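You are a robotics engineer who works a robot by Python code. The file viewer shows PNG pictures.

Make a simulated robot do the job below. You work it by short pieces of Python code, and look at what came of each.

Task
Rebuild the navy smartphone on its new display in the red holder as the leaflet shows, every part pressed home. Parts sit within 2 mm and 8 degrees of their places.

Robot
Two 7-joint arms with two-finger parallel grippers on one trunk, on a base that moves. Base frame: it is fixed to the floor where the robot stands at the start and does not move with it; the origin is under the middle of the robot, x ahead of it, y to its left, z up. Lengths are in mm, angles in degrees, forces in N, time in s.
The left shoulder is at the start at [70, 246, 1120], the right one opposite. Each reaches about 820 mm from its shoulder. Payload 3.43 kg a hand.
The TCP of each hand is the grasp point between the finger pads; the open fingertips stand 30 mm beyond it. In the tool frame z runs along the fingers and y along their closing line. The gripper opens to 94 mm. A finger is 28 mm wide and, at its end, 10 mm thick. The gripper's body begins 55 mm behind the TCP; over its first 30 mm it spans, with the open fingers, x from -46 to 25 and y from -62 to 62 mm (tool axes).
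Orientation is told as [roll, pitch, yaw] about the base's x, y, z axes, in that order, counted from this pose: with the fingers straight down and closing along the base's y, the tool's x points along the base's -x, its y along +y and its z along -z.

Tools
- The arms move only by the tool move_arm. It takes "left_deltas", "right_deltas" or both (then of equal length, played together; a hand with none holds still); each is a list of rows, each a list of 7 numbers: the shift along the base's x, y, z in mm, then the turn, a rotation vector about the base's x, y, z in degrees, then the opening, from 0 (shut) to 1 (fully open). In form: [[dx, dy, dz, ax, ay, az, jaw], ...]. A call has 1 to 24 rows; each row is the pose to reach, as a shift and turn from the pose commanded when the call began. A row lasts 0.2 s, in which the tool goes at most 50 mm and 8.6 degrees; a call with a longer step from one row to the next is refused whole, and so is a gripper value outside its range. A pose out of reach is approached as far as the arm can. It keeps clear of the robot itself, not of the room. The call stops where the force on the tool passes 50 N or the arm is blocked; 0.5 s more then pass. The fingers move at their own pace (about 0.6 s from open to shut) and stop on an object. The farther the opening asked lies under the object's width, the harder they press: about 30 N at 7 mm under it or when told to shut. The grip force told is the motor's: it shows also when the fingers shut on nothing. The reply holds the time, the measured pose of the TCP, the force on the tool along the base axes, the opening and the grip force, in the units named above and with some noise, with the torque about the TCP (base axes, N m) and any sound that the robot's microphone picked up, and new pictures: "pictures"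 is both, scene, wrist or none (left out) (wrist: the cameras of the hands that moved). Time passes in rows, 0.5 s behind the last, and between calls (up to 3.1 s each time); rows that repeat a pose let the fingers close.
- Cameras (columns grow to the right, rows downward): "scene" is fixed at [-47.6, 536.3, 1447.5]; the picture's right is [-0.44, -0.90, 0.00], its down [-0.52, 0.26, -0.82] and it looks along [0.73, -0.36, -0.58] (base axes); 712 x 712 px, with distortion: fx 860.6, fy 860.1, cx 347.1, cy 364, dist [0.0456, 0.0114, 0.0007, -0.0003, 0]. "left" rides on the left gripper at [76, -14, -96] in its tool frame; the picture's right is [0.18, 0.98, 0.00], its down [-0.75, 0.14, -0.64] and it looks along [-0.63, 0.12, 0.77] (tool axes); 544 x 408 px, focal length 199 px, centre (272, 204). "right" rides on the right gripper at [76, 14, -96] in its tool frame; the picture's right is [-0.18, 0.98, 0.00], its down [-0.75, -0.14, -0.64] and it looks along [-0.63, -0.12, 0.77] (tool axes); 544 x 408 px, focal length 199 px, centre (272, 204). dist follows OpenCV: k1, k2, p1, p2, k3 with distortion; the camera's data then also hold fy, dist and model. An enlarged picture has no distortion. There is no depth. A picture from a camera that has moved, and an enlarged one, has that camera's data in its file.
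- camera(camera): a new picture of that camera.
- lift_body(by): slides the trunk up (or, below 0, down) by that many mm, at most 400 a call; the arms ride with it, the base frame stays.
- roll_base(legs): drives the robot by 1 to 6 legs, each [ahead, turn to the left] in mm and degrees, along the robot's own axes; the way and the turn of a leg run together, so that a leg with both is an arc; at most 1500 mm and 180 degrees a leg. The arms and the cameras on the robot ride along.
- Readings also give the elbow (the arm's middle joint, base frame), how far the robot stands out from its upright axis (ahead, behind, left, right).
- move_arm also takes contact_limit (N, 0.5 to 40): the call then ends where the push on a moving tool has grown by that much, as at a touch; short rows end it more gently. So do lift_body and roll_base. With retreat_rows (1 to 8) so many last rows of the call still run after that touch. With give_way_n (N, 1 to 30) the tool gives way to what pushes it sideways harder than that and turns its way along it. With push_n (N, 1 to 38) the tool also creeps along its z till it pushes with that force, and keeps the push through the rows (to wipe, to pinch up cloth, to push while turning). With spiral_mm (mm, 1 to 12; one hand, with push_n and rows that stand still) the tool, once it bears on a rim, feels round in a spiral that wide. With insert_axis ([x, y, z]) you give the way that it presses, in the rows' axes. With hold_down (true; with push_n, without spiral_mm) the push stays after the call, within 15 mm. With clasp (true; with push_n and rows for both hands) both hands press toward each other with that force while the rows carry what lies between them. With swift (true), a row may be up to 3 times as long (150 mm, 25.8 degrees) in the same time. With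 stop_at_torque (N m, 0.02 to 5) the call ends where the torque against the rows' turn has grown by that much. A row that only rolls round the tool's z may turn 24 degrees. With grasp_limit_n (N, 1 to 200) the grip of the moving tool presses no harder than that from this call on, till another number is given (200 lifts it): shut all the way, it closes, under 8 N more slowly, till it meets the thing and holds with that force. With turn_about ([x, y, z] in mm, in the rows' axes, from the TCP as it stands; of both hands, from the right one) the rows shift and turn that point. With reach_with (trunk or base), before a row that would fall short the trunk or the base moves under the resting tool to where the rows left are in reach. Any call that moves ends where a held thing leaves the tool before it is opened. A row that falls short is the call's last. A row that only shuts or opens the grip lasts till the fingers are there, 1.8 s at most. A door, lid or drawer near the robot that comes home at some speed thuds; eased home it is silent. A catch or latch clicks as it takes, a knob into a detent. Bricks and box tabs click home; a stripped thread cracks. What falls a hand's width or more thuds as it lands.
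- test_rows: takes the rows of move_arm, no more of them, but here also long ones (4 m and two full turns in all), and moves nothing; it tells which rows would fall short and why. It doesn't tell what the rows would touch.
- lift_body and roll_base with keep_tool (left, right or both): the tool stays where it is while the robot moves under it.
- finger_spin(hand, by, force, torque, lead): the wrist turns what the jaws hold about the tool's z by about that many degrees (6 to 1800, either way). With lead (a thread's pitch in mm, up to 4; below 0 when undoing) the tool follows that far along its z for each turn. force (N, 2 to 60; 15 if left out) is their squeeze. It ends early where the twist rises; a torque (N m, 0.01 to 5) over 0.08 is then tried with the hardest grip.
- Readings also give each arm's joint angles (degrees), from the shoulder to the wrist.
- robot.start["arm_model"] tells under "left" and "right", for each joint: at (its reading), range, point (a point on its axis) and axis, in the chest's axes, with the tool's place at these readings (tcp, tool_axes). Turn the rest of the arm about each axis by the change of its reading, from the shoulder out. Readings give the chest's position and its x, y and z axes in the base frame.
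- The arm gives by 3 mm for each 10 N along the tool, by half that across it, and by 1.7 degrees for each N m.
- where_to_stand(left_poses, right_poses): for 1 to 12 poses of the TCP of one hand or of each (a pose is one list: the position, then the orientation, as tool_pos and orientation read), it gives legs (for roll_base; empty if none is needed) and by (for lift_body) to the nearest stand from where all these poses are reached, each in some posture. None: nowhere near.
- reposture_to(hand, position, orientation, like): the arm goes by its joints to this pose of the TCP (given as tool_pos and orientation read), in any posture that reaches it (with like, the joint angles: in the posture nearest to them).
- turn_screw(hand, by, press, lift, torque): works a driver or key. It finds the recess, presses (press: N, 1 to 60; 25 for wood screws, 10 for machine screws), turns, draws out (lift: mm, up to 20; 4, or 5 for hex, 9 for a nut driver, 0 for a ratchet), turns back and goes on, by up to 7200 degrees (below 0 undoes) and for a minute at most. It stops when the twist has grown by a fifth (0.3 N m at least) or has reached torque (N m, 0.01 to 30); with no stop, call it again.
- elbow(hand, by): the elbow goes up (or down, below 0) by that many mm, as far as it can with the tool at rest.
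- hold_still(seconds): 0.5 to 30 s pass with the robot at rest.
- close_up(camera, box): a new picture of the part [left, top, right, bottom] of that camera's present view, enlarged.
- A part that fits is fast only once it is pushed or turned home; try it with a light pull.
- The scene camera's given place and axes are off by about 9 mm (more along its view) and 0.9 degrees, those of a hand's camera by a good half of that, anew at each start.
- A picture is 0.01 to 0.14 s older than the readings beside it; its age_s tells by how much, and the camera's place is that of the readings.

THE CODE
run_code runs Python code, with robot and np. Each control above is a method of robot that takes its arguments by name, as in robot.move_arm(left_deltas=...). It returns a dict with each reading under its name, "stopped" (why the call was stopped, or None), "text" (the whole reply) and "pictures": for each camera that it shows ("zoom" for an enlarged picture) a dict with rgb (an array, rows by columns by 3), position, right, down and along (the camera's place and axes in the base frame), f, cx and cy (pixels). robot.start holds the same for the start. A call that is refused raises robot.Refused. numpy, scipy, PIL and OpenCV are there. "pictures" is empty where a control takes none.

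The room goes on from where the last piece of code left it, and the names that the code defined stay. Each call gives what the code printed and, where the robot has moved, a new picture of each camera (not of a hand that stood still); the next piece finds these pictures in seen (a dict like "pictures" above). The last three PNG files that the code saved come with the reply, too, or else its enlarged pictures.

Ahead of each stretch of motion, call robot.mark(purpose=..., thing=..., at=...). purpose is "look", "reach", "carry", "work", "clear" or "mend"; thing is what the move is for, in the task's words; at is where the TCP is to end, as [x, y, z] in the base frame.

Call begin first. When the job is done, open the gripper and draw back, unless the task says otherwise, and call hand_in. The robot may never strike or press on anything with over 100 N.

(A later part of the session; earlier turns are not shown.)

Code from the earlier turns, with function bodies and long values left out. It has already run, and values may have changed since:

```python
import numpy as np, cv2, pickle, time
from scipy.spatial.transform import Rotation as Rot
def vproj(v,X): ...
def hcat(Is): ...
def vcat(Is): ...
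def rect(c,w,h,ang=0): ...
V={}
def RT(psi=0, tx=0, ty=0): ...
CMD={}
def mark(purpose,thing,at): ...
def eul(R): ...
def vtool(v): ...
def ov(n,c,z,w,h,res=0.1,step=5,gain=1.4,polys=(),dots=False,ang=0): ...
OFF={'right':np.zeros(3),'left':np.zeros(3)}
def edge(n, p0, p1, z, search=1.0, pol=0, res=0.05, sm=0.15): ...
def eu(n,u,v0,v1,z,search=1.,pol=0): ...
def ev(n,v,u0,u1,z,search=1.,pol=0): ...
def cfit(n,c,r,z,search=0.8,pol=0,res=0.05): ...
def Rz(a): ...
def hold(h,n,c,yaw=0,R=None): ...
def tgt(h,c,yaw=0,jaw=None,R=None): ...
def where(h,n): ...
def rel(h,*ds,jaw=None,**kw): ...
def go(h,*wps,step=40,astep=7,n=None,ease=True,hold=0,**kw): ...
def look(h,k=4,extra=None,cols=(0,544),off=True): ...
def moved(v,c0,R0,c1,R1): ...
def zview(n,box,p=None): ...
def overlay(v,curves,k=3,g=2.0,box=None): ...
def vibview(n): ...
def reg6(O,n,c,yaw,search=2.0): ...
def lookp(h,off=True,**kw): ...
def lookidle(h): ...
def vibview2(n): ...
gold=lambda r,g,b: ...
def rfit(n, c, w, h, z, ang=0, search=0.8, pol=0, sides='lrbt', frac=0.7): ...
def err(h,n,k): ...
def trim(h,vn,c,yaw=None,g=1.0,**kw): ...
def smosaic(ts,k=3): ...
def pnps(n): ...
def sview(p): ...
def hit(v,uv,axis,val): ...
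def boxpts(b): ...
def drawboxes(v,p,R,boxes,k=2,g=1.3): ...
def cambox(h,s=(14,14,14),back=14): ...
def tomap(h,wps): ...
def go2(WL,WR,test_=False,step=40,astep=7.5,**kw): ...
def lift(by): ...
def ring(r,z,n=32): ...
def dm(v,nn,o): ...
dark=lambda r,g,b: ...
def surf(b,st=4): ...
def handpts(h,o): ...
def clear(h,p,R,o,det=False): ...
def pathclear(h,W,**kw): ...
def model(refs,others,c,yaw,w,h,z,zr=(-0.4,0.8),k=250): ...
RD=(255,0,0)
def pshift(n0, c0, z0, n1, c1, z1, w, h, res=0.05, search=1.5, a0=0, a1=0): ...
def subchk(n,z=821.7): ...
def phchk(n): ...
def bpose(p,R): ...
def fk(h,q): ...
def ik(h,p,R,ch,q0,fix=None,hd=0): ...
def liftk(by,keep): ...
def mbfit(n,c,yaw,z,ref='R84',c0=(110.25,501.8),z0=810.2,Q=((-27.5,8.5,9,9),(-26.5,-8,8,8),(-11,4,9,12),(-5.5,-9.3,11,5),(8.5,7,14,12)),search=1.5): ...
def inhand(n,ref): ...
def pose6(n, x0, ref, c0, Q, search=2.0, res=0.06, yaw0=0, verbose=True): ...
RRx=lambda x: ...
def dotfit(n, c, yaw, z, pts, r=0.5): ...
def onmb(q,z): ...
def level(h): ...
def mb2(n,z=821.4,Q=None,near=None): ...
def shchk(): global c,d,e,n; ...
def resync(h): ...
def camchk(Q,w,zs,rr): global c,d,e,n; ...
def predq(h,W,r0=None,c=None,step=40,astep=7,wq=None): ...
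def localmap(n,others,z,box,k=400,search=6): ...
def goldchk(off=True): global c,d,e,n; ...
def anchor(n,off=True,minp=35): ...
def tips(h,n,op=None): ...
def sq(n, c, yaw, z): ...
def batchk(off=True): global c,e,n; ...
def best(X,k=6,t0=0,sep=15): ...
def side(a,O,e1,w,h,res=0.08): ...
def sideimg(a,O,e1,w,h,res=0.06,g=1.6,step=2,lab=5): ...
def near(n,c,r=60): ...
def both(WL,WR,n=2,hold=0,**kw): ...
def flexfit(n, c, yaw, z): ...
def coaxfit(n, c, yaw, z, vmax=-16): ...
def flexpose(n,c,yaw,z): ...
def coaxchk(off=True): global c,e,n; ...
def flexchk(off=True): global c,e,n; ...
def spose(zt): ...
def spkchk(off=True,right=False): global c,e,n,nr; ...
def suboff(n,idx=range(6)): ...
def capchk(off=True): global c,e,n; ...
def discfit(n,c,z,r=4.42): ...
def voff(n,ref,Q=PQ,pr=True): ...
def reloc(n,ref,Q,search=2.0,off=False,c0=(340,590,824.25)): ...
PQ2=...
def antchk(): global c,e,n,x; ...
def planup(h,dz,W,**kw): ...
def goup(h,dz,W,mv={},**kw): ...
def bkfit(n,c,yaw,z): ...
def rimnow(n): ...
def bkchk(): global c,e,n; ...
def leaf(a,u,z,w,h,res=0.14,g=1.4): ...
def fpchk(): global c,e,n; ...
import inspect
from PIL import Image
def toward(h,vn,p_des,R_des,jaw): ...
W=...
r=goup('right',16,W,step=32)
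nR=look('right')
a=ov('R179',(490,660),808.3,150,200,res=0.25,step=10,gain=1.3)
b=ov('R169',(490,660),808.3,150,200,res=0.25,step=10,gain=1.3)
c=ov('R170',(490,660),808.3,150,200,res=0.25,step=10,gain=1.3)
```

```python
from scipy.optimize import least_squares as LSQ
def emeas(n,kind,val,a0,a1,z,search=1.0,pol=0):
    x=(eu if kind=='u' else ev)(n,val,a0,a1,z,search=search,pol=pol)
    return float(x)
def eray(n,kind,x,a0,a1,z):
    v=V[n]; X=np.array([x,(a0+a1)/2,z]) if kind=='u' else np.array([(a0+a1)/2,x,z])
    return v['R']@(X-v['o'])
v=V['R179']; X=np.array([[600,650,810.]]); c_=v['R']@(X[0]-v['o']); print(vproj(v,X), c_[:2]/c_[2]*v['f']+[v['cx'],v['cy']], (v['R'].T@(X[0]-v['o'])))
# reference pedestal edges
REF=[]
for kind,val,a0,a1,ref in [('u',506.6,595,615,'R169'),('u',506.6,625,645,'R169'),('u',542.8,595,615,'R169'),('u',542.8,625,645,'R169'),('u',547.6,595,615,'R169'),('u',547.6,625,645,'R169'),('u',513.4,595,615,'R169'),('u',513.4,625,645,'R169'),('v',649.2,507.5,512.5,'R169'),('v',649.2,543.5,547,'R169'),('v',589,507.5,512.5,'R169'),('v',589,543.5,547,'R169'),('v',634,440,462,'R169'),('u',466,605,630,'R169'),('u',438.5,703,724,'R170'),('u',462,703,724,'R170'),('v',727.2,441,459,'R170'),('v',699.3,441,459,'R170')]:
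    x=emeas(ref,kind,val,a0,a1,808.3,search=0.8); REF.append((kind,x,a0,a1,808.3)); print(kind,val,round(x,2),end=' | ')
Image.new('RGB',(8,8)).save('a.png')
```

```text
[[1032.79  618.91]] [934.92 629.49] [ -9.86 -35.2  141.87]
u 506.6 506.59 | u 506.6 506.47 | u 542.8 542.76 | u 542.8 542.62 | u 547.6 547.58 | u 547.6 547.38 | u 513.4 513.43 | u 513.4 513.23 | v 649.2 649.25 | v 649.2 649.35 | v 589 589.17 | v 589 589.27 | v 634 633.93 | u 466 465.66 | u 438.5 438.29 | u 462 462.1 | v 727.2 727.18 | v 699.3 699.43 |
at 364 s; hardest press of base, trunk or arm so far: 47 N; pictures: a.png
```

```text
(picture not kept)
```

```python
def eray(n,kind,x,a0,a1,z):
    v=V[n]; X=np.array([x,(a0+a1)/2,z]) if kind=='u' else np.array([(a0+a1)/2,x,z])
    return v['R'].T@(X-v['o'])
def shiftview(n,d,rv=(0,0,0)):
    v=V[n]; v['o']=v['o']+np.array(d,float); v['R']=Rot.from_rotvec(np.radians(rv)).as_matrix()@v['R']
def covsegs(c,skipr=(650,690)):
    S=[]
    for a in (-65,-40,-20,35,60):
        S.append(('u',-1,c[1]+a-8,c[1]+a+8))
        if not(-15<a<45): S.append(('u',1,c[1]+a-8,c[1]+a+8))
    for a in (-20,0,20):
        S.append(('v',-1,c[0]+a-7,c[0]+a+7)); S.append(('v',1,c[0]+a-7,c[0]+a+7))
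    return S
def covloc(n,cv,refs,search=1.2,fixsize=False,zc=810.3):
    v=V[n]; obs=[]
    for kind,x,a0,a1,z in refs:
        m=emeas(n,kind,x,a0,a1,z,search=search); obs.append((kind,x,z,eray(n,kind,m,a0,a1,z)))
    cob=[]
    for kind,s,a0,a1 in covsegs(cv):
        val=cv[0]+s*cv[2]/2 if kind=='u' else cv[1]+s*cv[3]/2
        m=emeas(n,kind,val,a0,a1,zc,search=search); cob.append((kind,s,eray(n,kind,m,a0,a1,zc)))
    o0=v['o'].copy(); R0=v['R'].copy()
    def fun(x):
        o=o0+x[:3]; R=Rot.from_rotvec(np.radians(x[3:6])).as_matrix()@R0; r=[]
        for kind,val,z,d in obs:
            D=R@d; X=o+D*(z-o[2])/D[2]; r.append((X[0 if kind=='u' else 1]-val)/0.15)
        for kind,s,d in cob:
            D=R@d; X=o+D*(zc-o[2])/D[2]; q=Rz(-x[10])@(X-[x[6],x[7],0])
            r.append(((q[0]-s*x[8]/2) if kind=='u' else (q[1]-s*x[9]/2))/0.1)
        r+=list(x[:3]/3)+list(x[3:6]/0.5)
        if fixsize: r+=list((x[6:11]-np.array(cv))/0.02)
        return np.array(r)
    s=LSQ(fun,np.r_[np.zeros(6),cv],loss='soft_l1')
    shiftview(n,s.x[:3],s.x[3:6])
    p,R=vtool(V[n]); print(n,'d',s.x[:6].round(2),'cover',s.x[6:].round(2),'TCP',p.round(2),eul(R),'res',np.round(s.fun[:len(obs)+len(cob)],1))
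    return s.x[6:]
shiftview('R179',(0.2,-1.2,-1.8))
cv=np.array([602.2,664.5,78,164.4,0])
for it in range(2): cv=covloc('R179',cv,REF,search=1.3 if it==0 else 0.6)
print(tips('right','R179'))
a=ov('R179',(610,660),810.3,130,190,res=0.15,step=10,gain=1.5,polys=[(rect(cv[:2],cv[2],cv[3],cv[4]),RD)])
a.save('a.png')
```

```text
R179 d [ 0.06  1.64  0.65 -0.58 -0.08  0.28] cover [602.13 664.17  78.03 163.36   0.3 ] TCP [597.06 663.99 847.22] [-0.68  0.22  0.08] res [ 0.3  1.  -0.1  0.3 -0.4 -0.9 -0.1  0.2 -0.8 -0.4  0.1  0.4 -0.6  0.3  0.4 -1.2  0.1  2.5  0.5  1.2 -1.6  0.2 -1.  -0.6  0.4  0.9 -0.5  0.6 -0.4 -0.2 -0.
 -0.4  0.4]
R179 d [ 0.03  0.12  0.04 -0.04  0.    0.03] cover [602.11 664.16  78.03 163.27   0.33] TCP [597.05 664.06 847.2 ] [-0.72  0.22  0.1 ] res [ 0.3  1.  -0.1  0.3 -0.4 -0.9 -0.1  0.1 -0.8 -0.3  0.1  0.5 -0.8  0.2  0.5 -1.2  0.1  2.   0.5  1.3 -1.7  0.3 -1.  -0.7  0.5  1.  -0.6  0.6 -0.4 -0.2 -0.
 -0.4  0.4]
[[637.41 677.75 816.27]
 [637.46 649.75 816.62]
 [556.41 677.6  816.59]
 [556.46 649.6  816.94]]
at 364 s; hardest press of base, trunk or arm so far: 47 N; pictures: a.png
```

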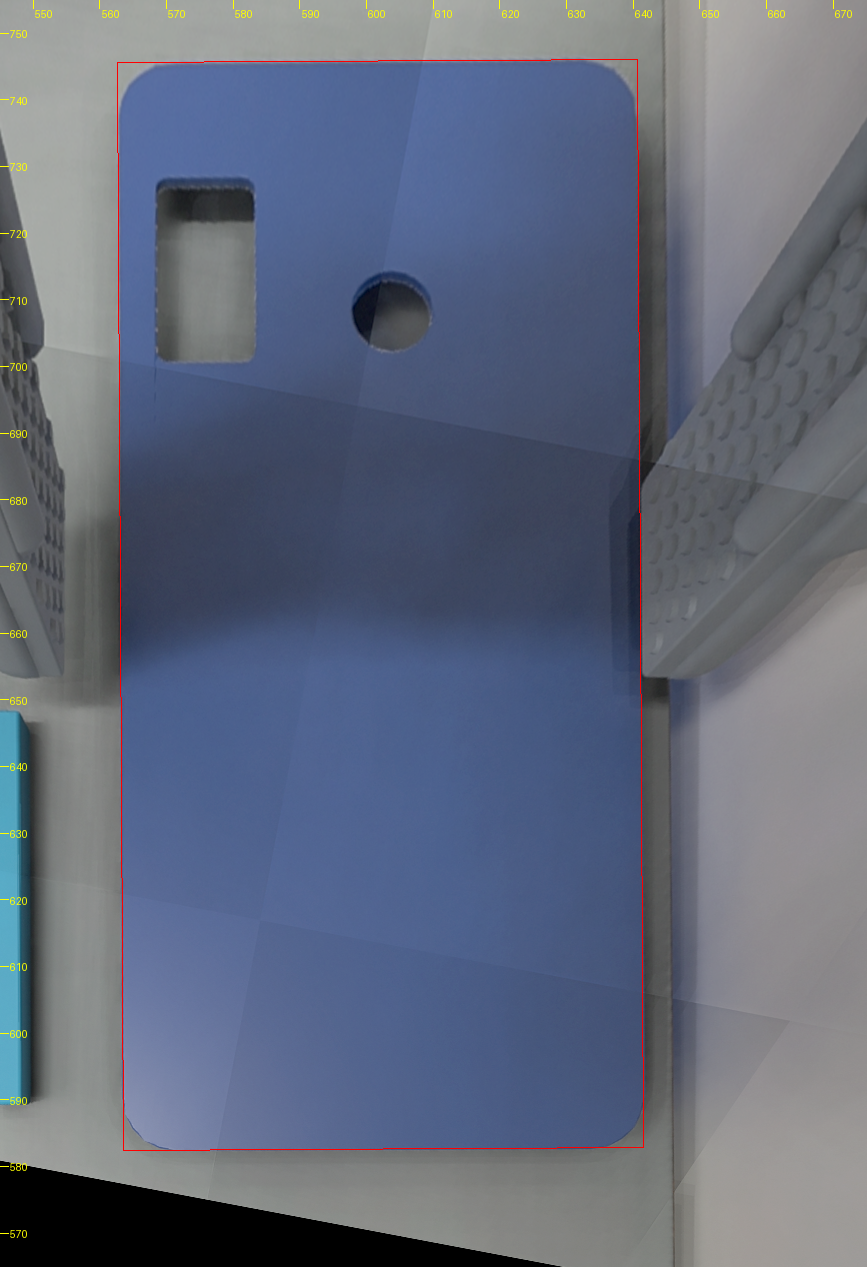

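```python
CV=cv.copy()
w=toward('right','R179',(601.9,664.15,843.0),RT(0.33),81)
mark('reach','navy back cover',(602.0,664.15,839))
r=go('right',w,n=3,contact_limit=3)
print(r['stopped'])
def covlook(guess_from=None):
    n=look('right',off=False)
    return n
nR=look('right',off=False)
p,R=vtool(V[nR]); print(p,eul(R))
# start from the last view's correction
shiftview(nR,(0.25,0.5,-1.2),(-0.6,-0.08,0.3))
for it in range(2): covloc(nR,CV,REF,search=1.5 if it==0 else 0.6,fixsize=True)
print(tips('right',nR))
a=ov(nR,(605,660),810.3,120,60,res=0.1,step=5,gain=1.5,polys=[(rect(CV[:2],CV[2],CV[3],CV[4]),RD)])
a.save('a.png')
```

```text
r t=365.2 pos [599.37 665.45 840.7 ] cmd [599.25 666.69 840.2 ] F [ 0.25 -0.19 -0.2 ] T [-0.03  0.02  0.02] open 81.0 grip 0.0
    ['hardest press of base, trunk or arm so far: 47 N', 'stops so far: 1']
None
few points 0
few points 0
R180 pts 0 res 9.00 TCP [602.67 664.25 844.8 ] ori [ 0.5 -0.4 -0.1] OFF [ 3.43 -2.44  4.6 ]
[602.67 664.25 844.8 ] [ 0.5 -0.4 -0.1]
R180 d [-1.02  0.41 -0.11  0.14 -0.01 -0.09] cover [602.11 664.16  78.03 163.27   0.34] TCP [601.76 664.5  842.9 ] [ 0.04 -0.49  0.11] res [ 0.3  0.9 -0.1  0.3 -0.3 -0.2 -0.3  0.1 -1.1 -0.4  5.8  0.2 -1.   0.   0.3 -1.4 -0.   1.9  0.6  1.2 -1.7  0.3 -0.9 -0.7  0.3  1.  -0.5  0.6 -0.5 -0.3 -0.
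 -0.4  0.5]
R180 d [-0.01  0.    0.   -0.   -0.   -0.  ] cover [602.11 664.16  78.03 163.27   0.34] TCP [601.76 664.5  842.9 ] [ 0.03 -0.49  0.11] res [ 0.2  0.9 -0.1  0.3 -0.3 -0.2 -0.3  0.1 -1.1 -0.3  4.2  0.2 -1.   0.1  0.3 -1.3 -0.   2.1  0.6  1.2 -1.8  0.3 -1.  -0.7  0.3  1.  -0.5  0.6 -0.5 -0.3 -0.1
 -0.5  0.6]
[[642.49 678.6  812.66]
 [642.55 650.6  812.64]
 [561.49 678.44 811.97]
 [561.55 650.44 811.95]]
at 365 s; hardest press of base, trunk or arm so far: 47 N; pictures: scene, right, a.png
```

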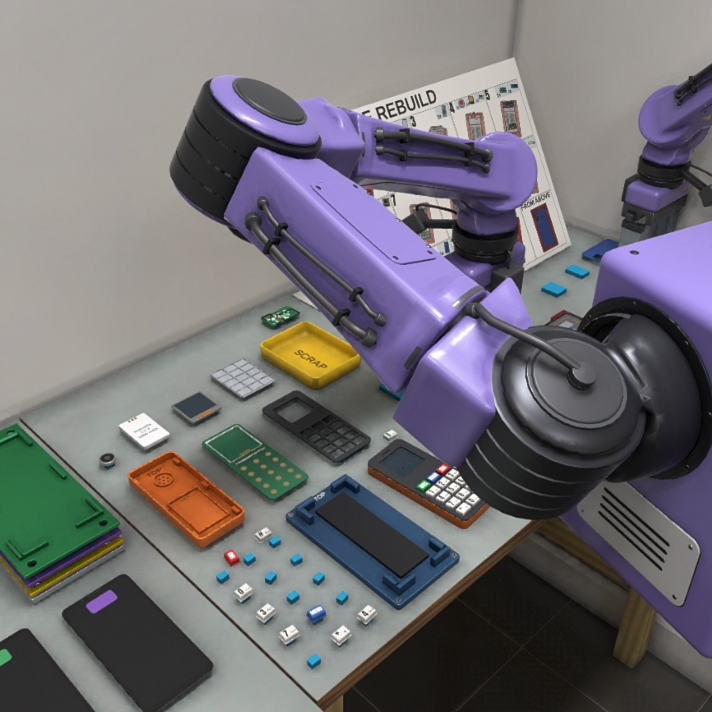

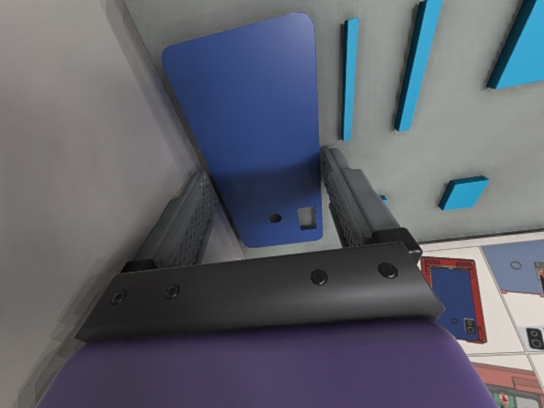

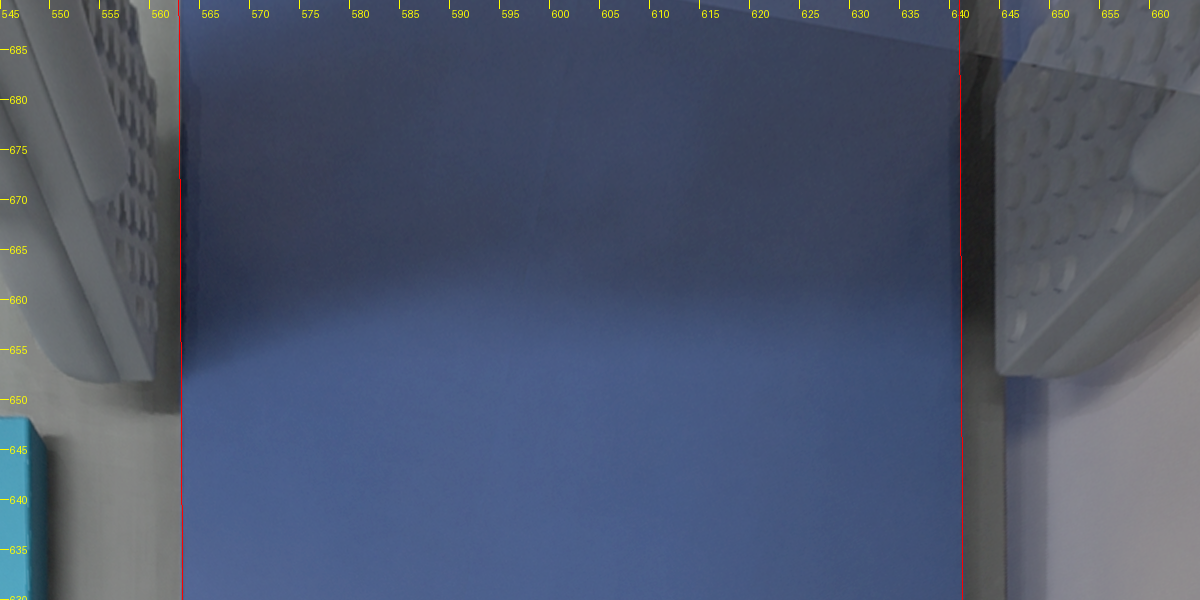

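```python
r=rel('right',(0.05,-0.1,-3.9),n=2,contact_limit=3)
print(r['stopped'])
nR=look('right',off=False)
shiftview(nR,(-0.7,0.9,-1.3),(-0.46,-0.09,0.2))
REF2=[x for i,x in enumerate(REF) if i!=10]
for it in range(2): covloc(nR,CV,REF2,search=1.5 if it==0 else 0.6,fixsize=True)
print(tips('right',nR))
a=ov(nR,(605,660),810.3,120,60,res=0.1,step=5,gain=1.5,polys=[(rect(CV[:2],CV[2],CV[3],CV[4]),RD)])
a.save('a.png')
```

```text
r t=366.0 pos [598.97 663.58 836.3 ] cmd [599.3  666.59 836.3 ] F [0.47 0.16 0.5 ] T [-0.01  0.01  0.  ] open 81.0 grip 0.0
    ['hardest press of base, trunk or arm so far: 47 N', 'stops so far: 1']
None
few points 0
few points 0
R181 pts 0 res 9.00 TCP [602.27 662.38 840.4 ] ori [ 0.4 -0.4 -0. ] OFF [ 2.98 -4.21  4.1 ]
R181 d [-0.4   1.02  0.47 -0.01 -0.03 -0.05] cover [602.11 664.17  78.03 163.27   0.33] TCP [601.17 663.59 838.98] [-0.08 -0.52  0.15] res [ 0.2  1.  -0.1  0.3 -0.4 -0.3 -0.3  0.1 -1.1 -0.4  0.3 -1.1 -0.   1.2 -0.8 -0.   1.4  0.7  1.5 -1.6  0.3 -1.3 -0.8  0.3  1.1 -0.9  0.6  2.4 -0.1  0.2 -0.3
 -1. ]
R181 d [-0.02 -0.15 -0.06  0.07 -0.   -0.01] cover [602.11 664.17  78.03 163.27   0.33] TCP [601.17 663.56 839.02] [-0.   -0.52  0.13] res [ 0.2  0.9 -0.1  0.3 -0.4 -0.2 -0.2  0.1 -0.9 -0.2  0.4 -0.8  0.1  0.5 -1.3  0.1  2.2  0.5  1.1 -1.7  0.2 -1.2 -0.7  0.3  1.  -0.3  0.7 -0.6 -0.1  0.  -0.3
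  0.5]
[[641.91 677.65 808.79]
 [641.98 649.65 808.79]
 [560.92 677.46 808.05]
 [560.98 649.46 808.05]]
at 366 s; hardest press of base, trunk or arm so far: 47 N; pictures: scene, right, a.png
```

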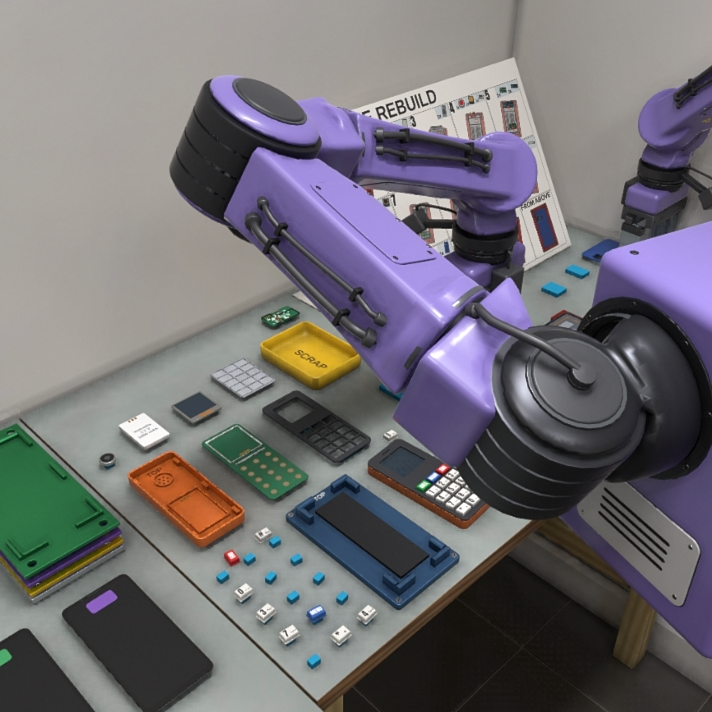

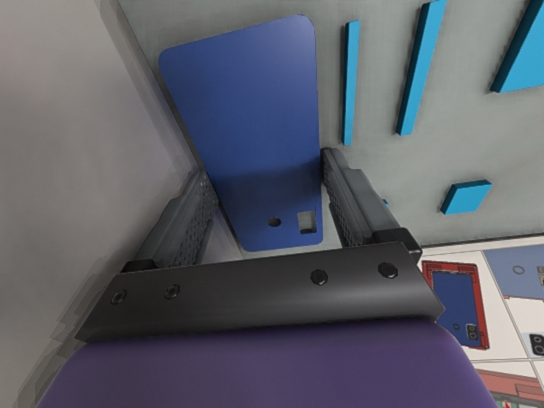

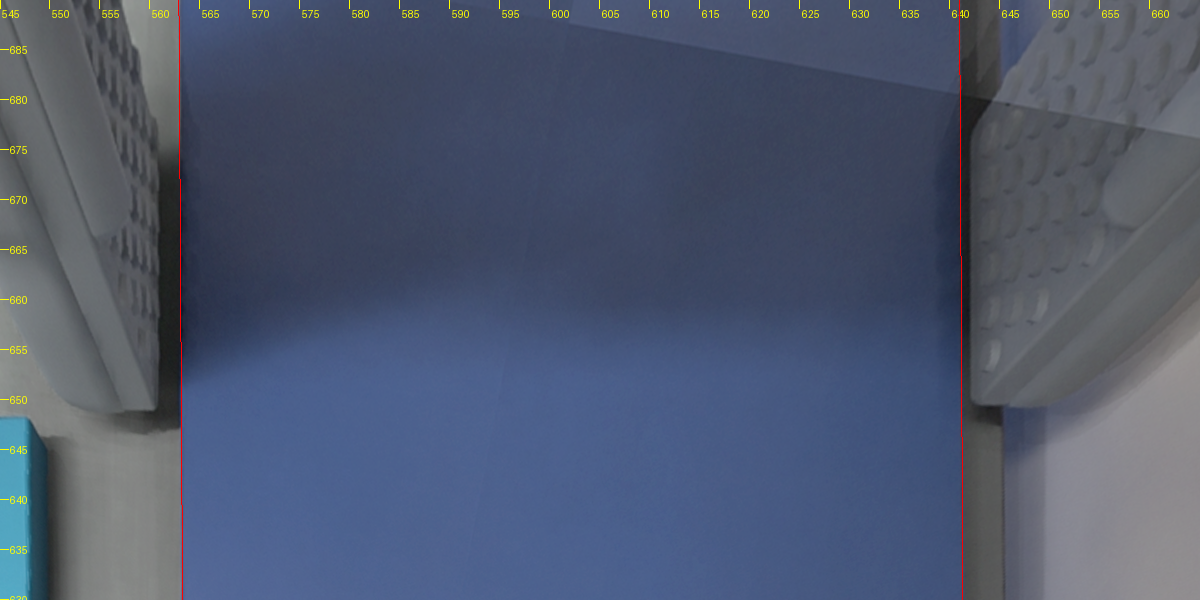

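```python
r=go('right',(CMD['right']['p'],CMD['right']['R'],0),n=1,hold=4,grasp_limit_n=14)
nR=look('right',off=False)
shiftview(nR,(-1.1,1.8,-0.9),(-0.4,-0.12,0.15))
cv=CV.copy()
for it in range(2): cv=covloc(nR,cv,REF2,search=1.6 if it==0 else 0.6)
print(tips('right',nR))
a=ov(nR,(610,660),810.3,130,190,res=0.15,step=10,gain=1.5,polys=[(rect(cv[:2],cv[2],cv[3],cv[4]),RD)])
a.save('a.png')
```

```text
r t=367.4 pos [599.29 663.9  836.  ] cmd [599.3  666.59 836.3 ] F [-0.35  0.22  0.2 ] T [ 0.02 -0.02  0.01] open 77.1 grip 14.8
    ['hardest press of base, trunk or arm so far: 47 N', 'stops so far: 1']
few points 0
few points 0
R182 pts 0 res 9.00 TCP [602.59 662.7  840.1 ] ori [ 0.6 -0.4 -0.1] OFF [ 3.29 -3.89  3.8 ]
R182 d [-0.37 -0.39  0.83  0.06 -0.29  0.08] cover [602.18 665.09  78.82 165.25   0.22] TCP [601.46 663.65 839.72] [ 0.26 -0.81  0.13] res [ 0.2  0.6 -0.2  0.  -0.4 -0.4 -0.4 -0.3 -0.5  1.  -0.4 -1.8  1.   1.5 -1.3  0.1  1.6  1.3  1.2 -1.2  0.2 -0.9 -0.8  0.2  0.5 -0.4  0.3  1.3 -0.2  0.  -0.2
 -1.3]
R182 d [-0.13 -0.15 -0.02  0.07 -0.05 -0.  ] cover [602.16 665.2   78.95 165.49   0.16] TCP [601.41 663.6  839.8 ] [ 0.33 -0.86  0.13] res [ 0.3  0.7 -0.2 -0.1 -0.4 -0.5 -0.3 -0.3 -0.6  1.  -0.4 -2.   1.5  1.4 -1.6  0.3  1.3 -0.4  1.5 -0.1  0.4 -0.1 -0.8  0.4  0.3 -0.7  0.1  0.8 -0.2  0.   0.
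 -0.8]
[[640.38 677.86 809.86]
 [640.45 649.86 809.7 ]
 [563.29 677.69 808.71]
 [563.35 649.69 808.55]]
at 367 s; hardest press of base, trunk or arm so far: 47 N; pictures: scene, right, a.png
```

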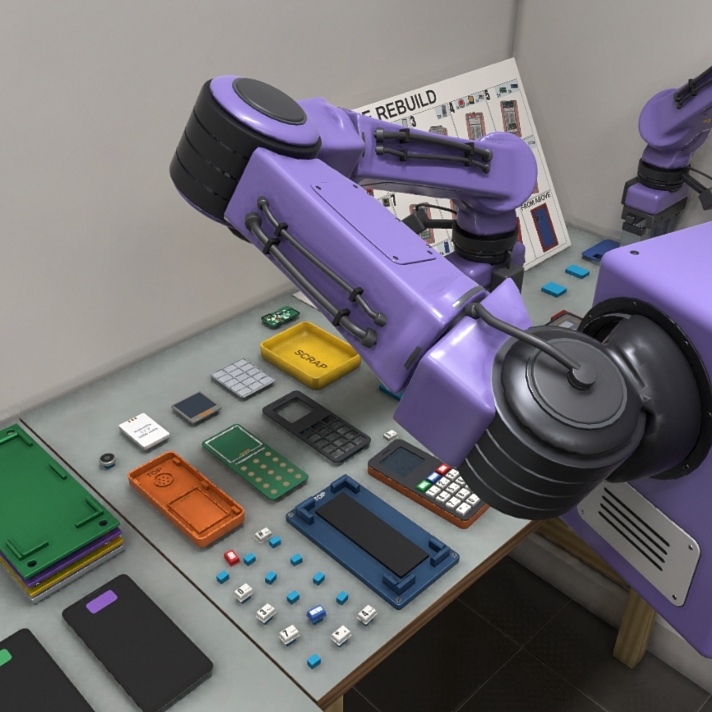

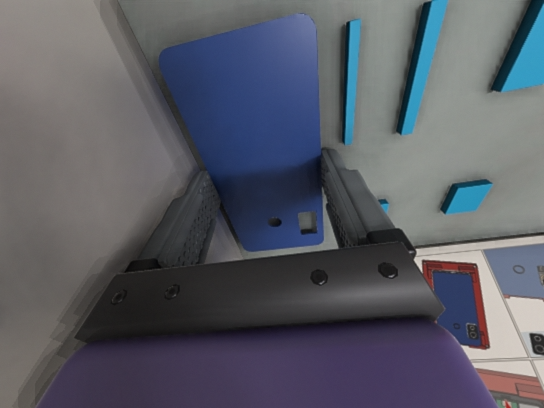

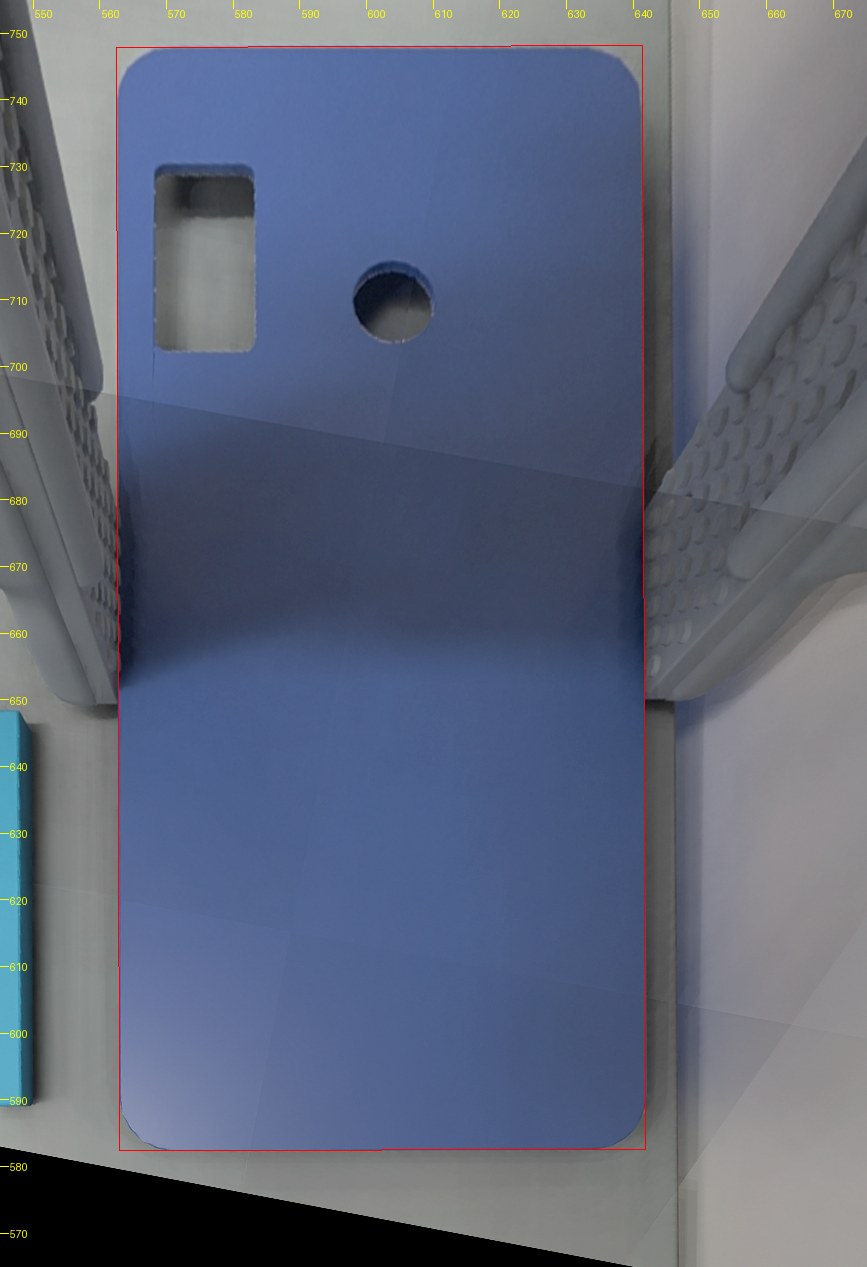

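```python
def covhand(n,init=None):
    V['T']=dict(V[n])
    if init is not None:
        V['T']['o']=V[init]['o'].copy(); V['T']['R']=V[init]['R'].copy()
    for it in range(4): covloc('T',CV,[],search=1.6 if it==0 else 0.6,fixsize=True)
    hold('right','T',(CV[0],CV[1],810.3),CV[4])
    V['T0']=dict(V['T'])
V['Tin']=dict(V['R182']); shiftview('Tin',(0,0,-1.6))
covhand('R182','Tin')
print(tips('right','T'))
for n in ['R181','T']:
    print(n,cfit(n,(603.7,708.2),6,810.3,search=0.8), rfit(n,(575.9,714.3),14.8,27.8,810.3,search=0.8))
# phone outline in the anchored views
for n in ['R174','R176','R178']:
    print(n,[round(emeas(n,'u',301.2,a,a+10,828,search=0.8),2) for a in (510,525,535)],[round(emeas(n,'u',378.8,a,a+10,828,search=0.8),2) for a in (510,522,532)],[round(emeas(n,'v',486.6,a,a+10,828,search=0.8),2) for a in (312,335,355)],[round(emeas(n,'v',648.4,a,a+8,828,search=0.9),2) for a in (312,355,362)])
a=ov('R177',(340,495),828,96,36,res=0.07,step=2,gain=1.8)
b=ov('R177',(340,635),828,96,36,res=0.07,step=2,gain=1.8)
vcat([b,a]).save('a.png')
```

```text
T d [-0.06 -0.05 -0.06 -0.01 -0.21  0.16] cover [602.11 664.16  78.03 163.27   0.33] TCP [601.47 663.6  838.21] [ 0.32 -1.07  0.29] res [-0.3  0.9  0.  -0.1  0.1 -1.2  0.7  0.7 -1.   0.   0.  -0.3  0.2 -0.2  0.3]
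T d [-0.05 -0.01 -0.02  0.   -0.02  0.  ] cover [602.11 664.16  78.03 163.27   0.33] TCP [601.46 663.6  838.21] [ 0.33 -1.09  0.29] res [-0.3  0.9 -0.  -0.1  0.1 -1.2  0.7  0.6 -1.   0.  -0.1 -0.3  0.2 -0.2  0.3]
T d [-0. -0. -0.  0. -0. -0.] cover [602.11 664.16  78.03 163.27   0.33] TCP [601.46 663.6  838.21] [ 0.33 -1.09  0.29] res [-0.3  0.9 -0.  -0.1  0.1 -1.2  0.7  0.6 -1.   0.  -0.1 -0.3  0.2 -0.2  0.4]
T d [-0. -0. -0.  0. -0. -0.] cover [602.11 664.16  78.03 163.27   0.33] TCP [601.46 663.6  838.21] [ 0.33 -1.09  0.29] res [-0.3  0.9 -0.  -0.1  0.1 -1.2  0.7  0.6 -1.   0.  -0.1 -0.3  0.2 -0.2  0.4]
in hand [-0.4  -0.13 27.92]
[[640.51 677.97 808.43]
 [640.65 649.97 808.27]
 [563.42 677.58 806.96]
 [563.57 649.58 806.8 ]]
R181 [603.77 708.38   5.95   0.05] [575.74 714.44  15.01  27.81   0.54]
T [603.77 708.29   5.96   0.05] [575.72 714.39  15.04  27.89   0.58]
R174 [301.56, 301.48, 301.44] [378.92, 378.87, 378.87] [487.03, 486.61, 486.7] [647.62, 647.91, 647.88]
R176 [301.58, 301.5, 301.46] [378.85, 378.81, 378.82] [487.05, 486.64, 486.73] [649.33, 649.23, 649.23]
R178 [301.55, 301.48, 301.43] [378.78, 378.75, 378.79] [486.97, 486.55, 486.64] [647.84, 647.72, 647.81]
at 367 s; hardest press of base, trunk or arm so far: 47 N; pictures: a.png
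```

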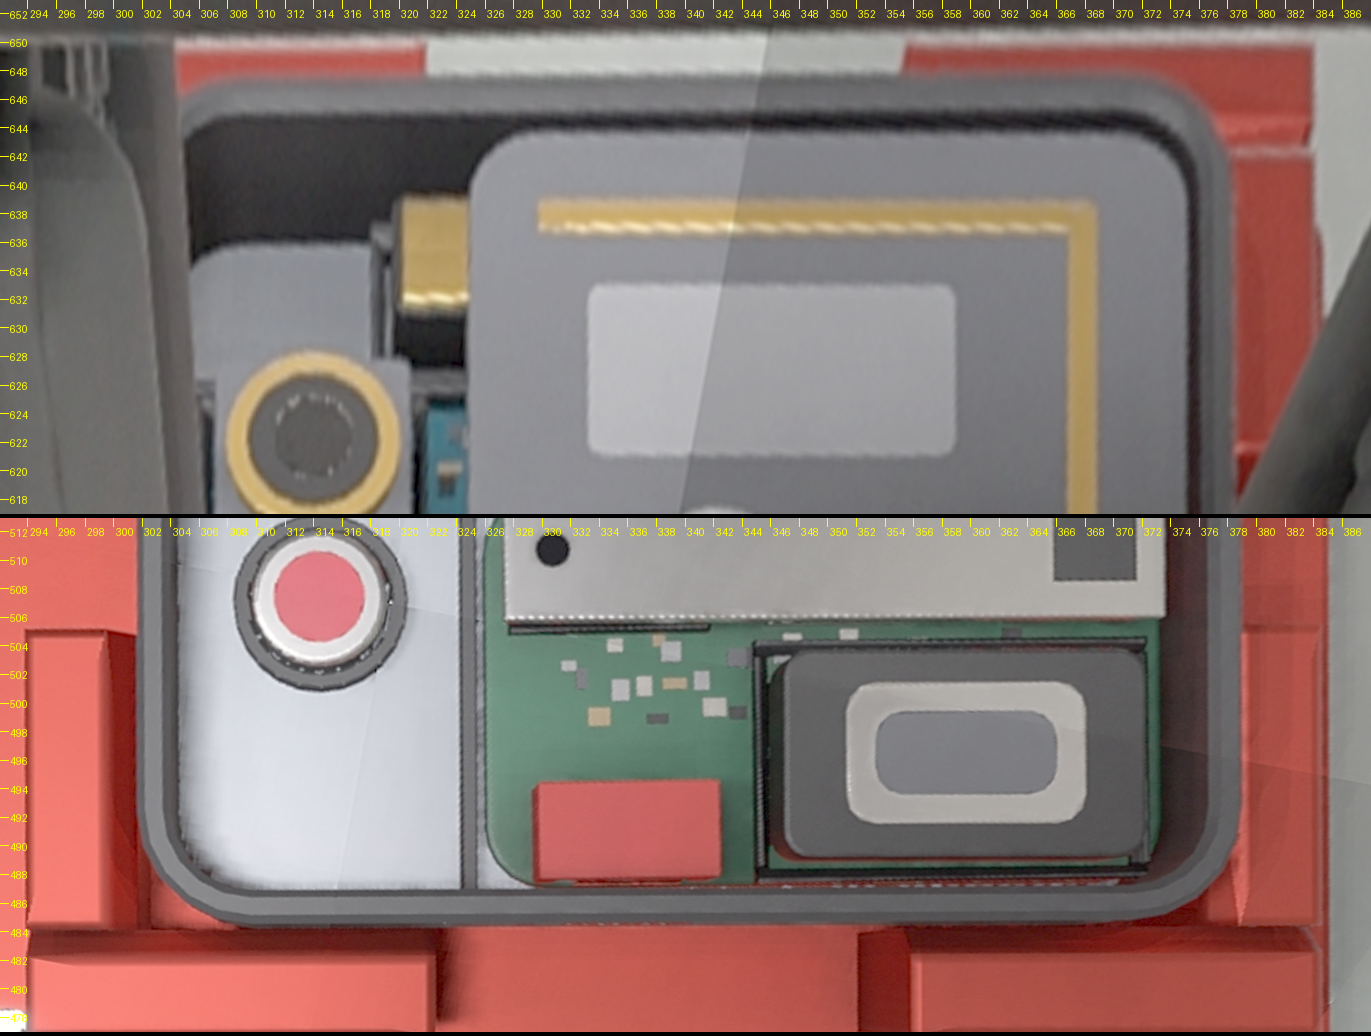

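```python
OFF['right']=np.array([2.4,-3.0,2.5])
PC=(340.03,566.35); PY=0.15
t=tgt('right',(PC[0],PC[1],838.0),PY); print(t[0],eul(t[1]))
Rc=Rot.from_euler('xyz',[-0.35,0.15,-0.25],degrees=True).as_matrix()@t[1]
W=[((590,661,862),Rc,0),((520,632,884),Rc,0),((400,585,888),Rc,0),((348,568,878),Rc,0),(t[0],Rc,0)]
print(pathclear('right',W)); print(predq('right',W)[:,:3])
mark('carry','navy back cover',tuple(t[0]))
r=goup('right',10,W,step=30)
print(r['stopped'],[l for l in r['text'].split('\n') if 'heard' in l])
nR=lookp('right')
p,e=where('right',nR); print(p,e); print(tips('right',nR))
a=ov(nR,(340,560),p[2],110,190,res=0.15,step=10,gain=1.5,polys=[(rect(p[:2],CV[2],CV[3],e[2]),RD)])
b=ov(nR,(340,560),828,110,190,res=0.15,step=10,gain=1.5,polys=[(rect(PC,77.4,163.3,PY),RD)])
hcat([a,b]).save('a.png')
```

```text
[339.37 565.79 865.91] [ 0.33 -1.09  0.11]
[24.0, 50.2, 84.7, 99.0, 99.0, 99.0, 99.0, 99.0, 99.0]
[[ 480.96  411.85 1253.74]
 [ 467.78  403.36 1274.26]
 [ 450.23  394.28 1294.66]
 [ 432.41  388.27 1309.18]
 [ 413.2   382.62 1321.51]
 [ 393.42  377.46 1331.36]
 [ 373.91  373.21 1338.51]
 [ 354.63  373.16 1341.35]
 [ 341.71  383.49 1335.82]]
r t=370.5 pos [336.06 566.69 863.7 ] cmd [336.97 568.79 863.41] F [-0.16  0.16  0.1 ] T [-0.   -0.01  0.  ] open 77.1 grip 14.5
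    ['hardest press of base, trunk or arm so far: 47 N', 'stops so far: 1']
None []
R183 pts 58 res 0.14 TCP [339.42 565.83 866.82] ori [-0.08 -1.06 -0.09] OFF [ 2.45 -2.96  3.41]
reg6: few 0
  last phone pose TCP [338.87 566.33 866.85] [-0.08 -1.06  0.07] OFF [ 1.9  -2.46  3.44]
[339.52 566.69 838.94] [-0.41  0.03  0.1 ]
[[377.96 580.33 836.95]
 [378.   552.33 836.99]
 [300.88 580.24 835.52]
 [300.91 552.24 835.56]]
at 371 s; hardest press of base, trunk or arm so far: 47 N; pictures: scene, right, a.png
```

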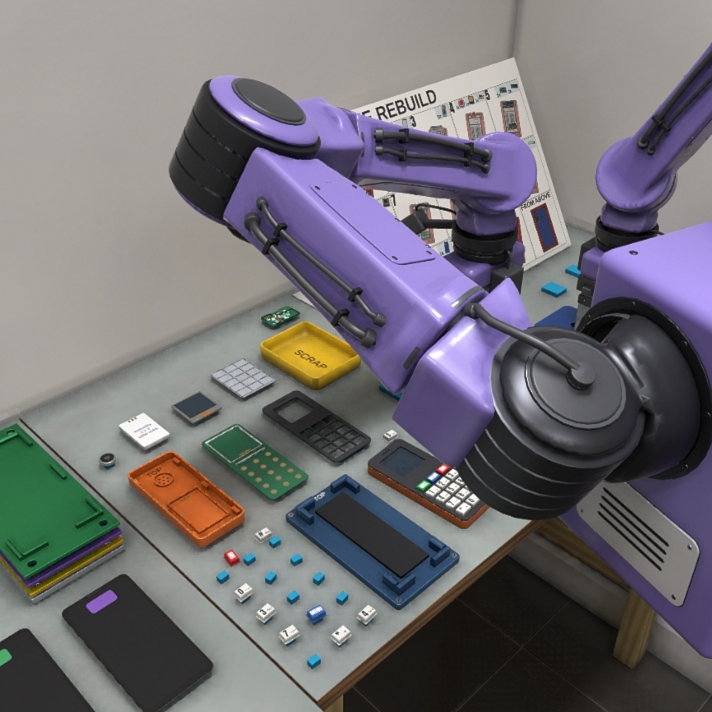

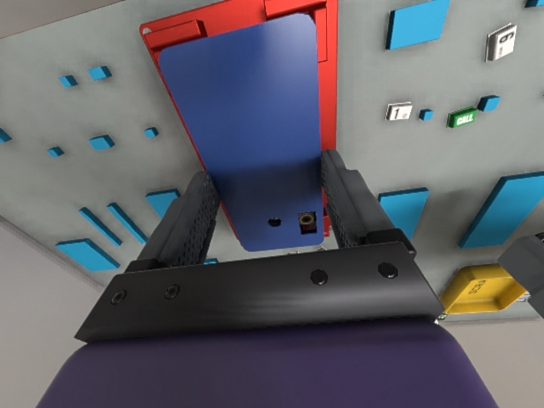

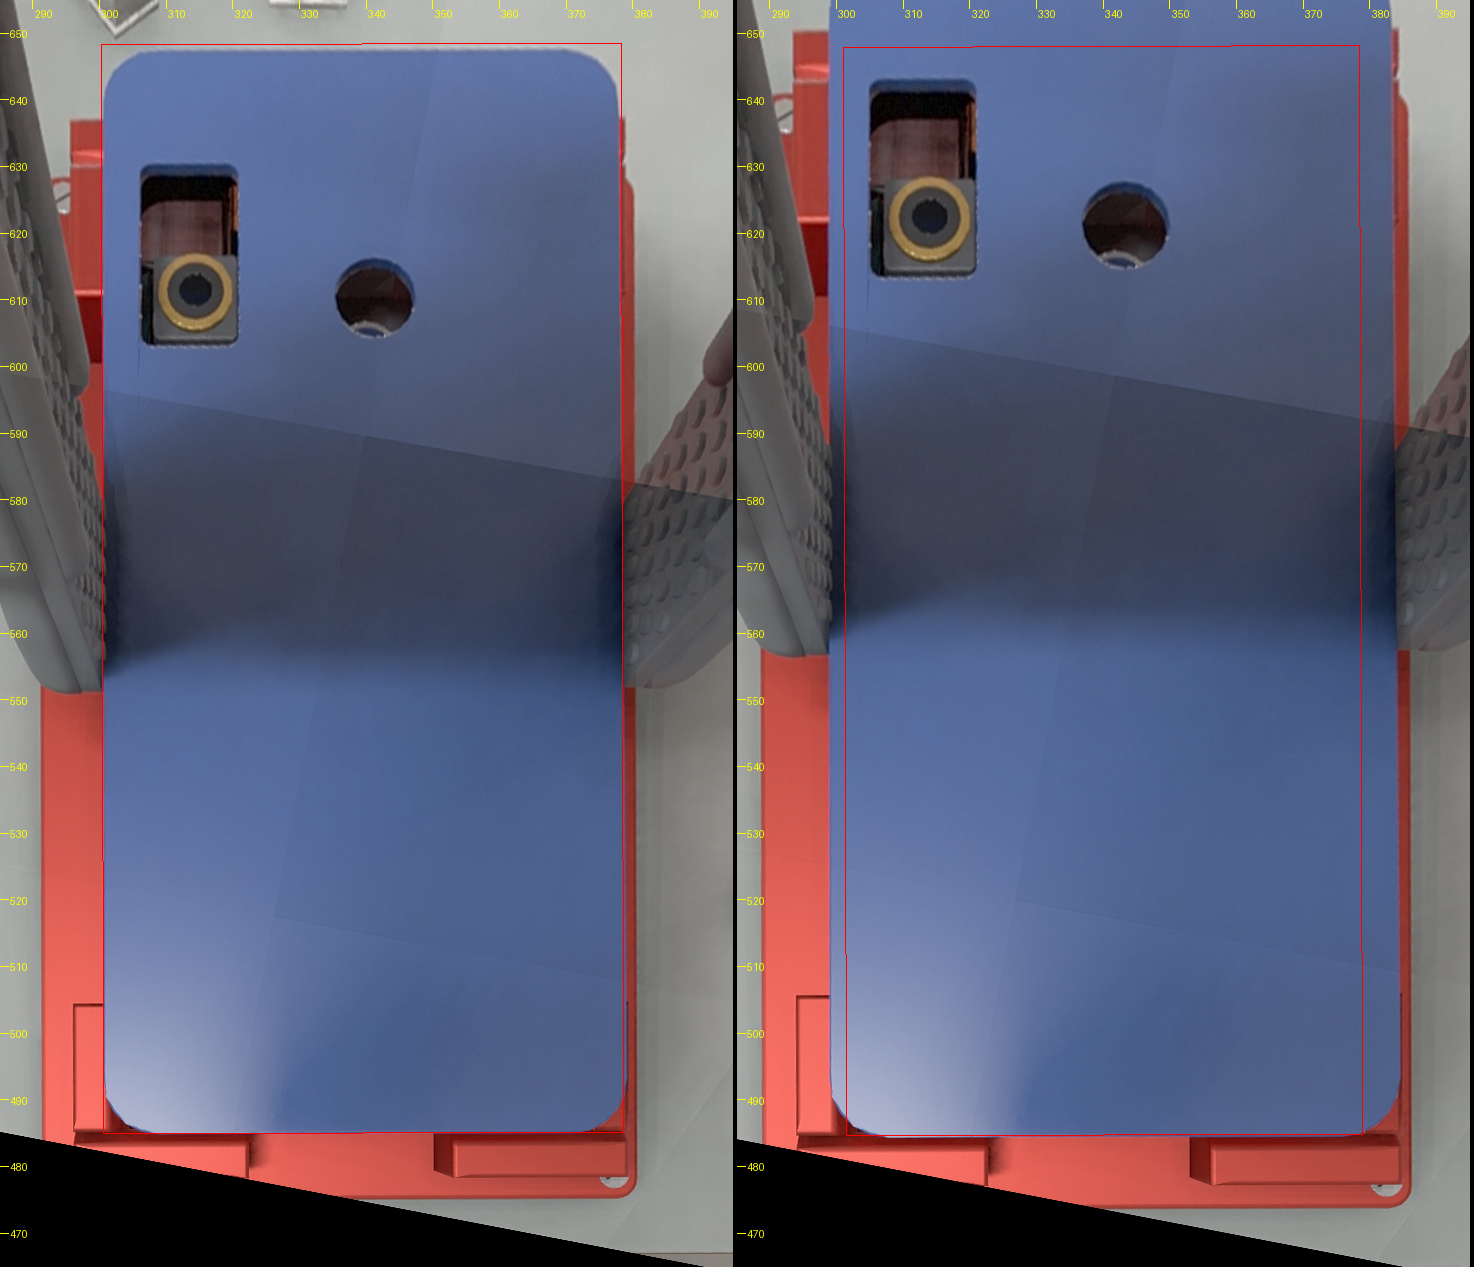

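```python
nL=look('left',off=True)
print(where('left',nL))
a=sideimg(nL,np.array([301.,566,830]),np.array([0,-1.,0]),180,40,res=0.13,step=5,lab=10)
a.save('a.png')
z=robot.close_up(camera='left',box=[320,140,500,275])
Image.fromarray(z['pictures']['zoom']['rgb']).resize((1088,816),Image.LANCZOS).save('b.png')
```

```text
L73 pts 103 res 0.26 TCP [160.5  635.41 899.26] ori [  0.02   0.3  179.64] OFF [ 2.   -3.99  3.56]
(array([160.41, 635.5 , 870.34]), array([ 0.18, -0.37, -0.45]))
at 371 s; hardest press of base, trunk or arm so far: 47 N; pictures: a.png, b.png
```

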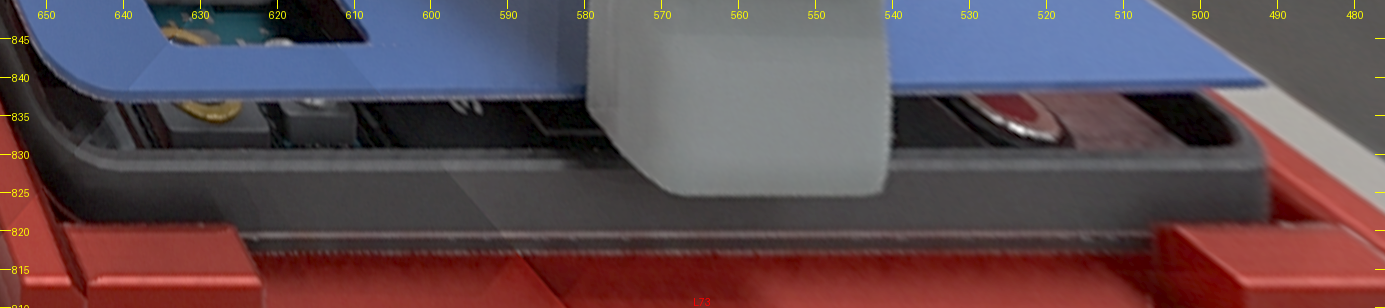

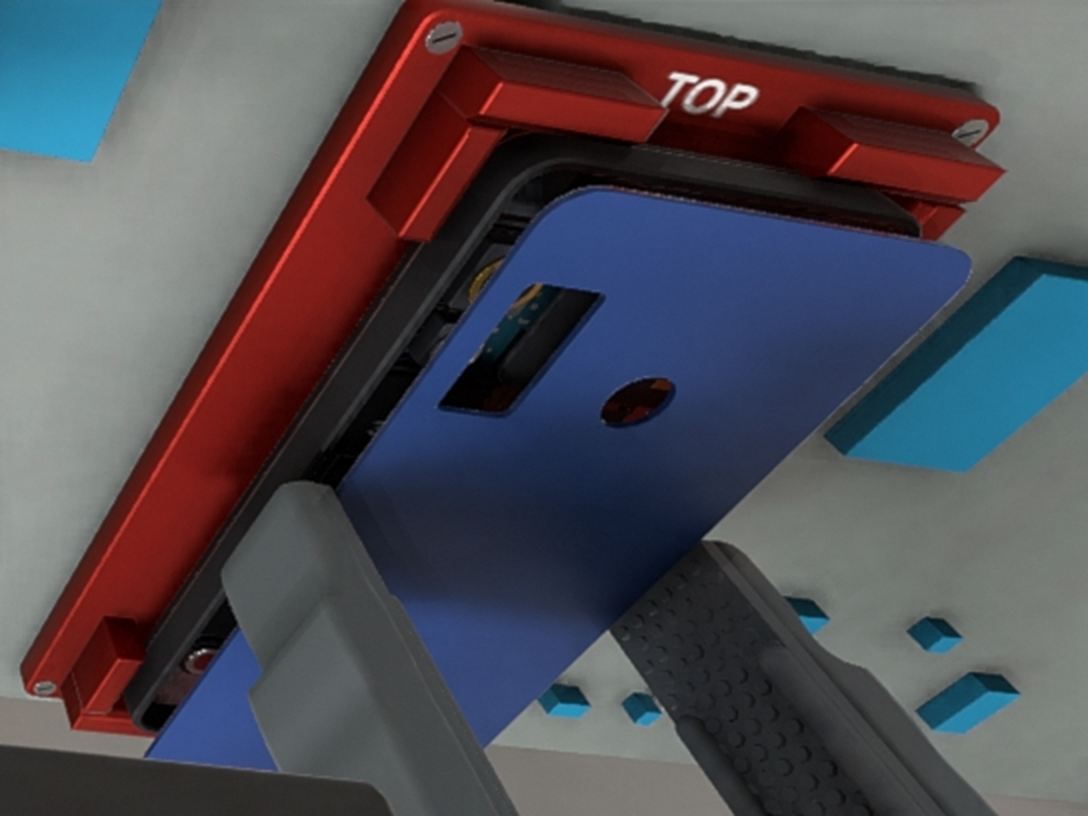

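```python
t=tgt('right',(PC[0],PC[1],832.3),PY)
w=toward('right','R183',t[0],t[1],0)
print(w[0]-CMD['right']['p'])
mark('carry','navy back cover',tuple(t[0]-[0,0,1.2]))
r=go('right',w,n=3,contact_limit=3)
print(r['stopped'],[l for l in r['text'].split('\n') if 'heard' in l])
def covchk():
    nR=lookp('right')
    p,e=where('right',nR); print('cover',p,e); print(tips('right',nR))
    a=ov(nR,(340,622),p[2],90,60,res=0.1,step=5,gain=1.5,polys=[(rect(p[:2],CV[2],CV[3],e[2]),RD)])
    b=ov(nR,(340,495),p[2],90,36,res=0.1,step=5,gain=1.5,polys=[(rect(p[:2],CV[2],CV[3],e[2]),RD)])
    vcat([a,b]).save('a.png')
    nL=look('left',off=False)
    sideimg(nL,np.array([301.,566,828]),np.array([0,-1.,0]),180,30,res=0.13,step=5,lab=10).save('b.png')
    return nR
nR=covchk()
```

```text
[ 0.5  -0.54 -6.64]
r t=371.5 pos [336.85 566.85 858.9 ] cmd [337.47 568.25 856.76] F [-0.48  0.47  0.8 ] T [-0.05  0.02  0.04] open 77.1 grip 14.7
    ['hardest press of base, trunk or arm so far: 47 N', 'stops so far: 1']
None []
R184 pts 56 res 0.12 TCP [340.45 564.69 860.52] ori [ 0.3  -1.36 -0.1 ] OFF [ 2.98 -3.55  3.76]
reg6: few 0
  last phone pose TCP [339.9  565.19 860.55] [ 0.3  -1.36  0.06] OFF [ 2.43 -3.06  3.79]
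cover [340.7  565.74 832.65] [-0.02 -0.27  0.1 ]
[[379.15 579.4  830.95]
 [379.19 551.4  830.81]
 [302.08 579.31 829.12]
 [302.11 551.31 828.97]]
L74 pts 106 res 0.35 TCP [160.59 635.2  899.41] ori [  0.04   0.29 179.65] OFF [ 2.09 -4.2   3.71]
at 371 s; hardest press of base, trunk or arm so far: 47 N; pictures: scene, right, a.png, b.png
```

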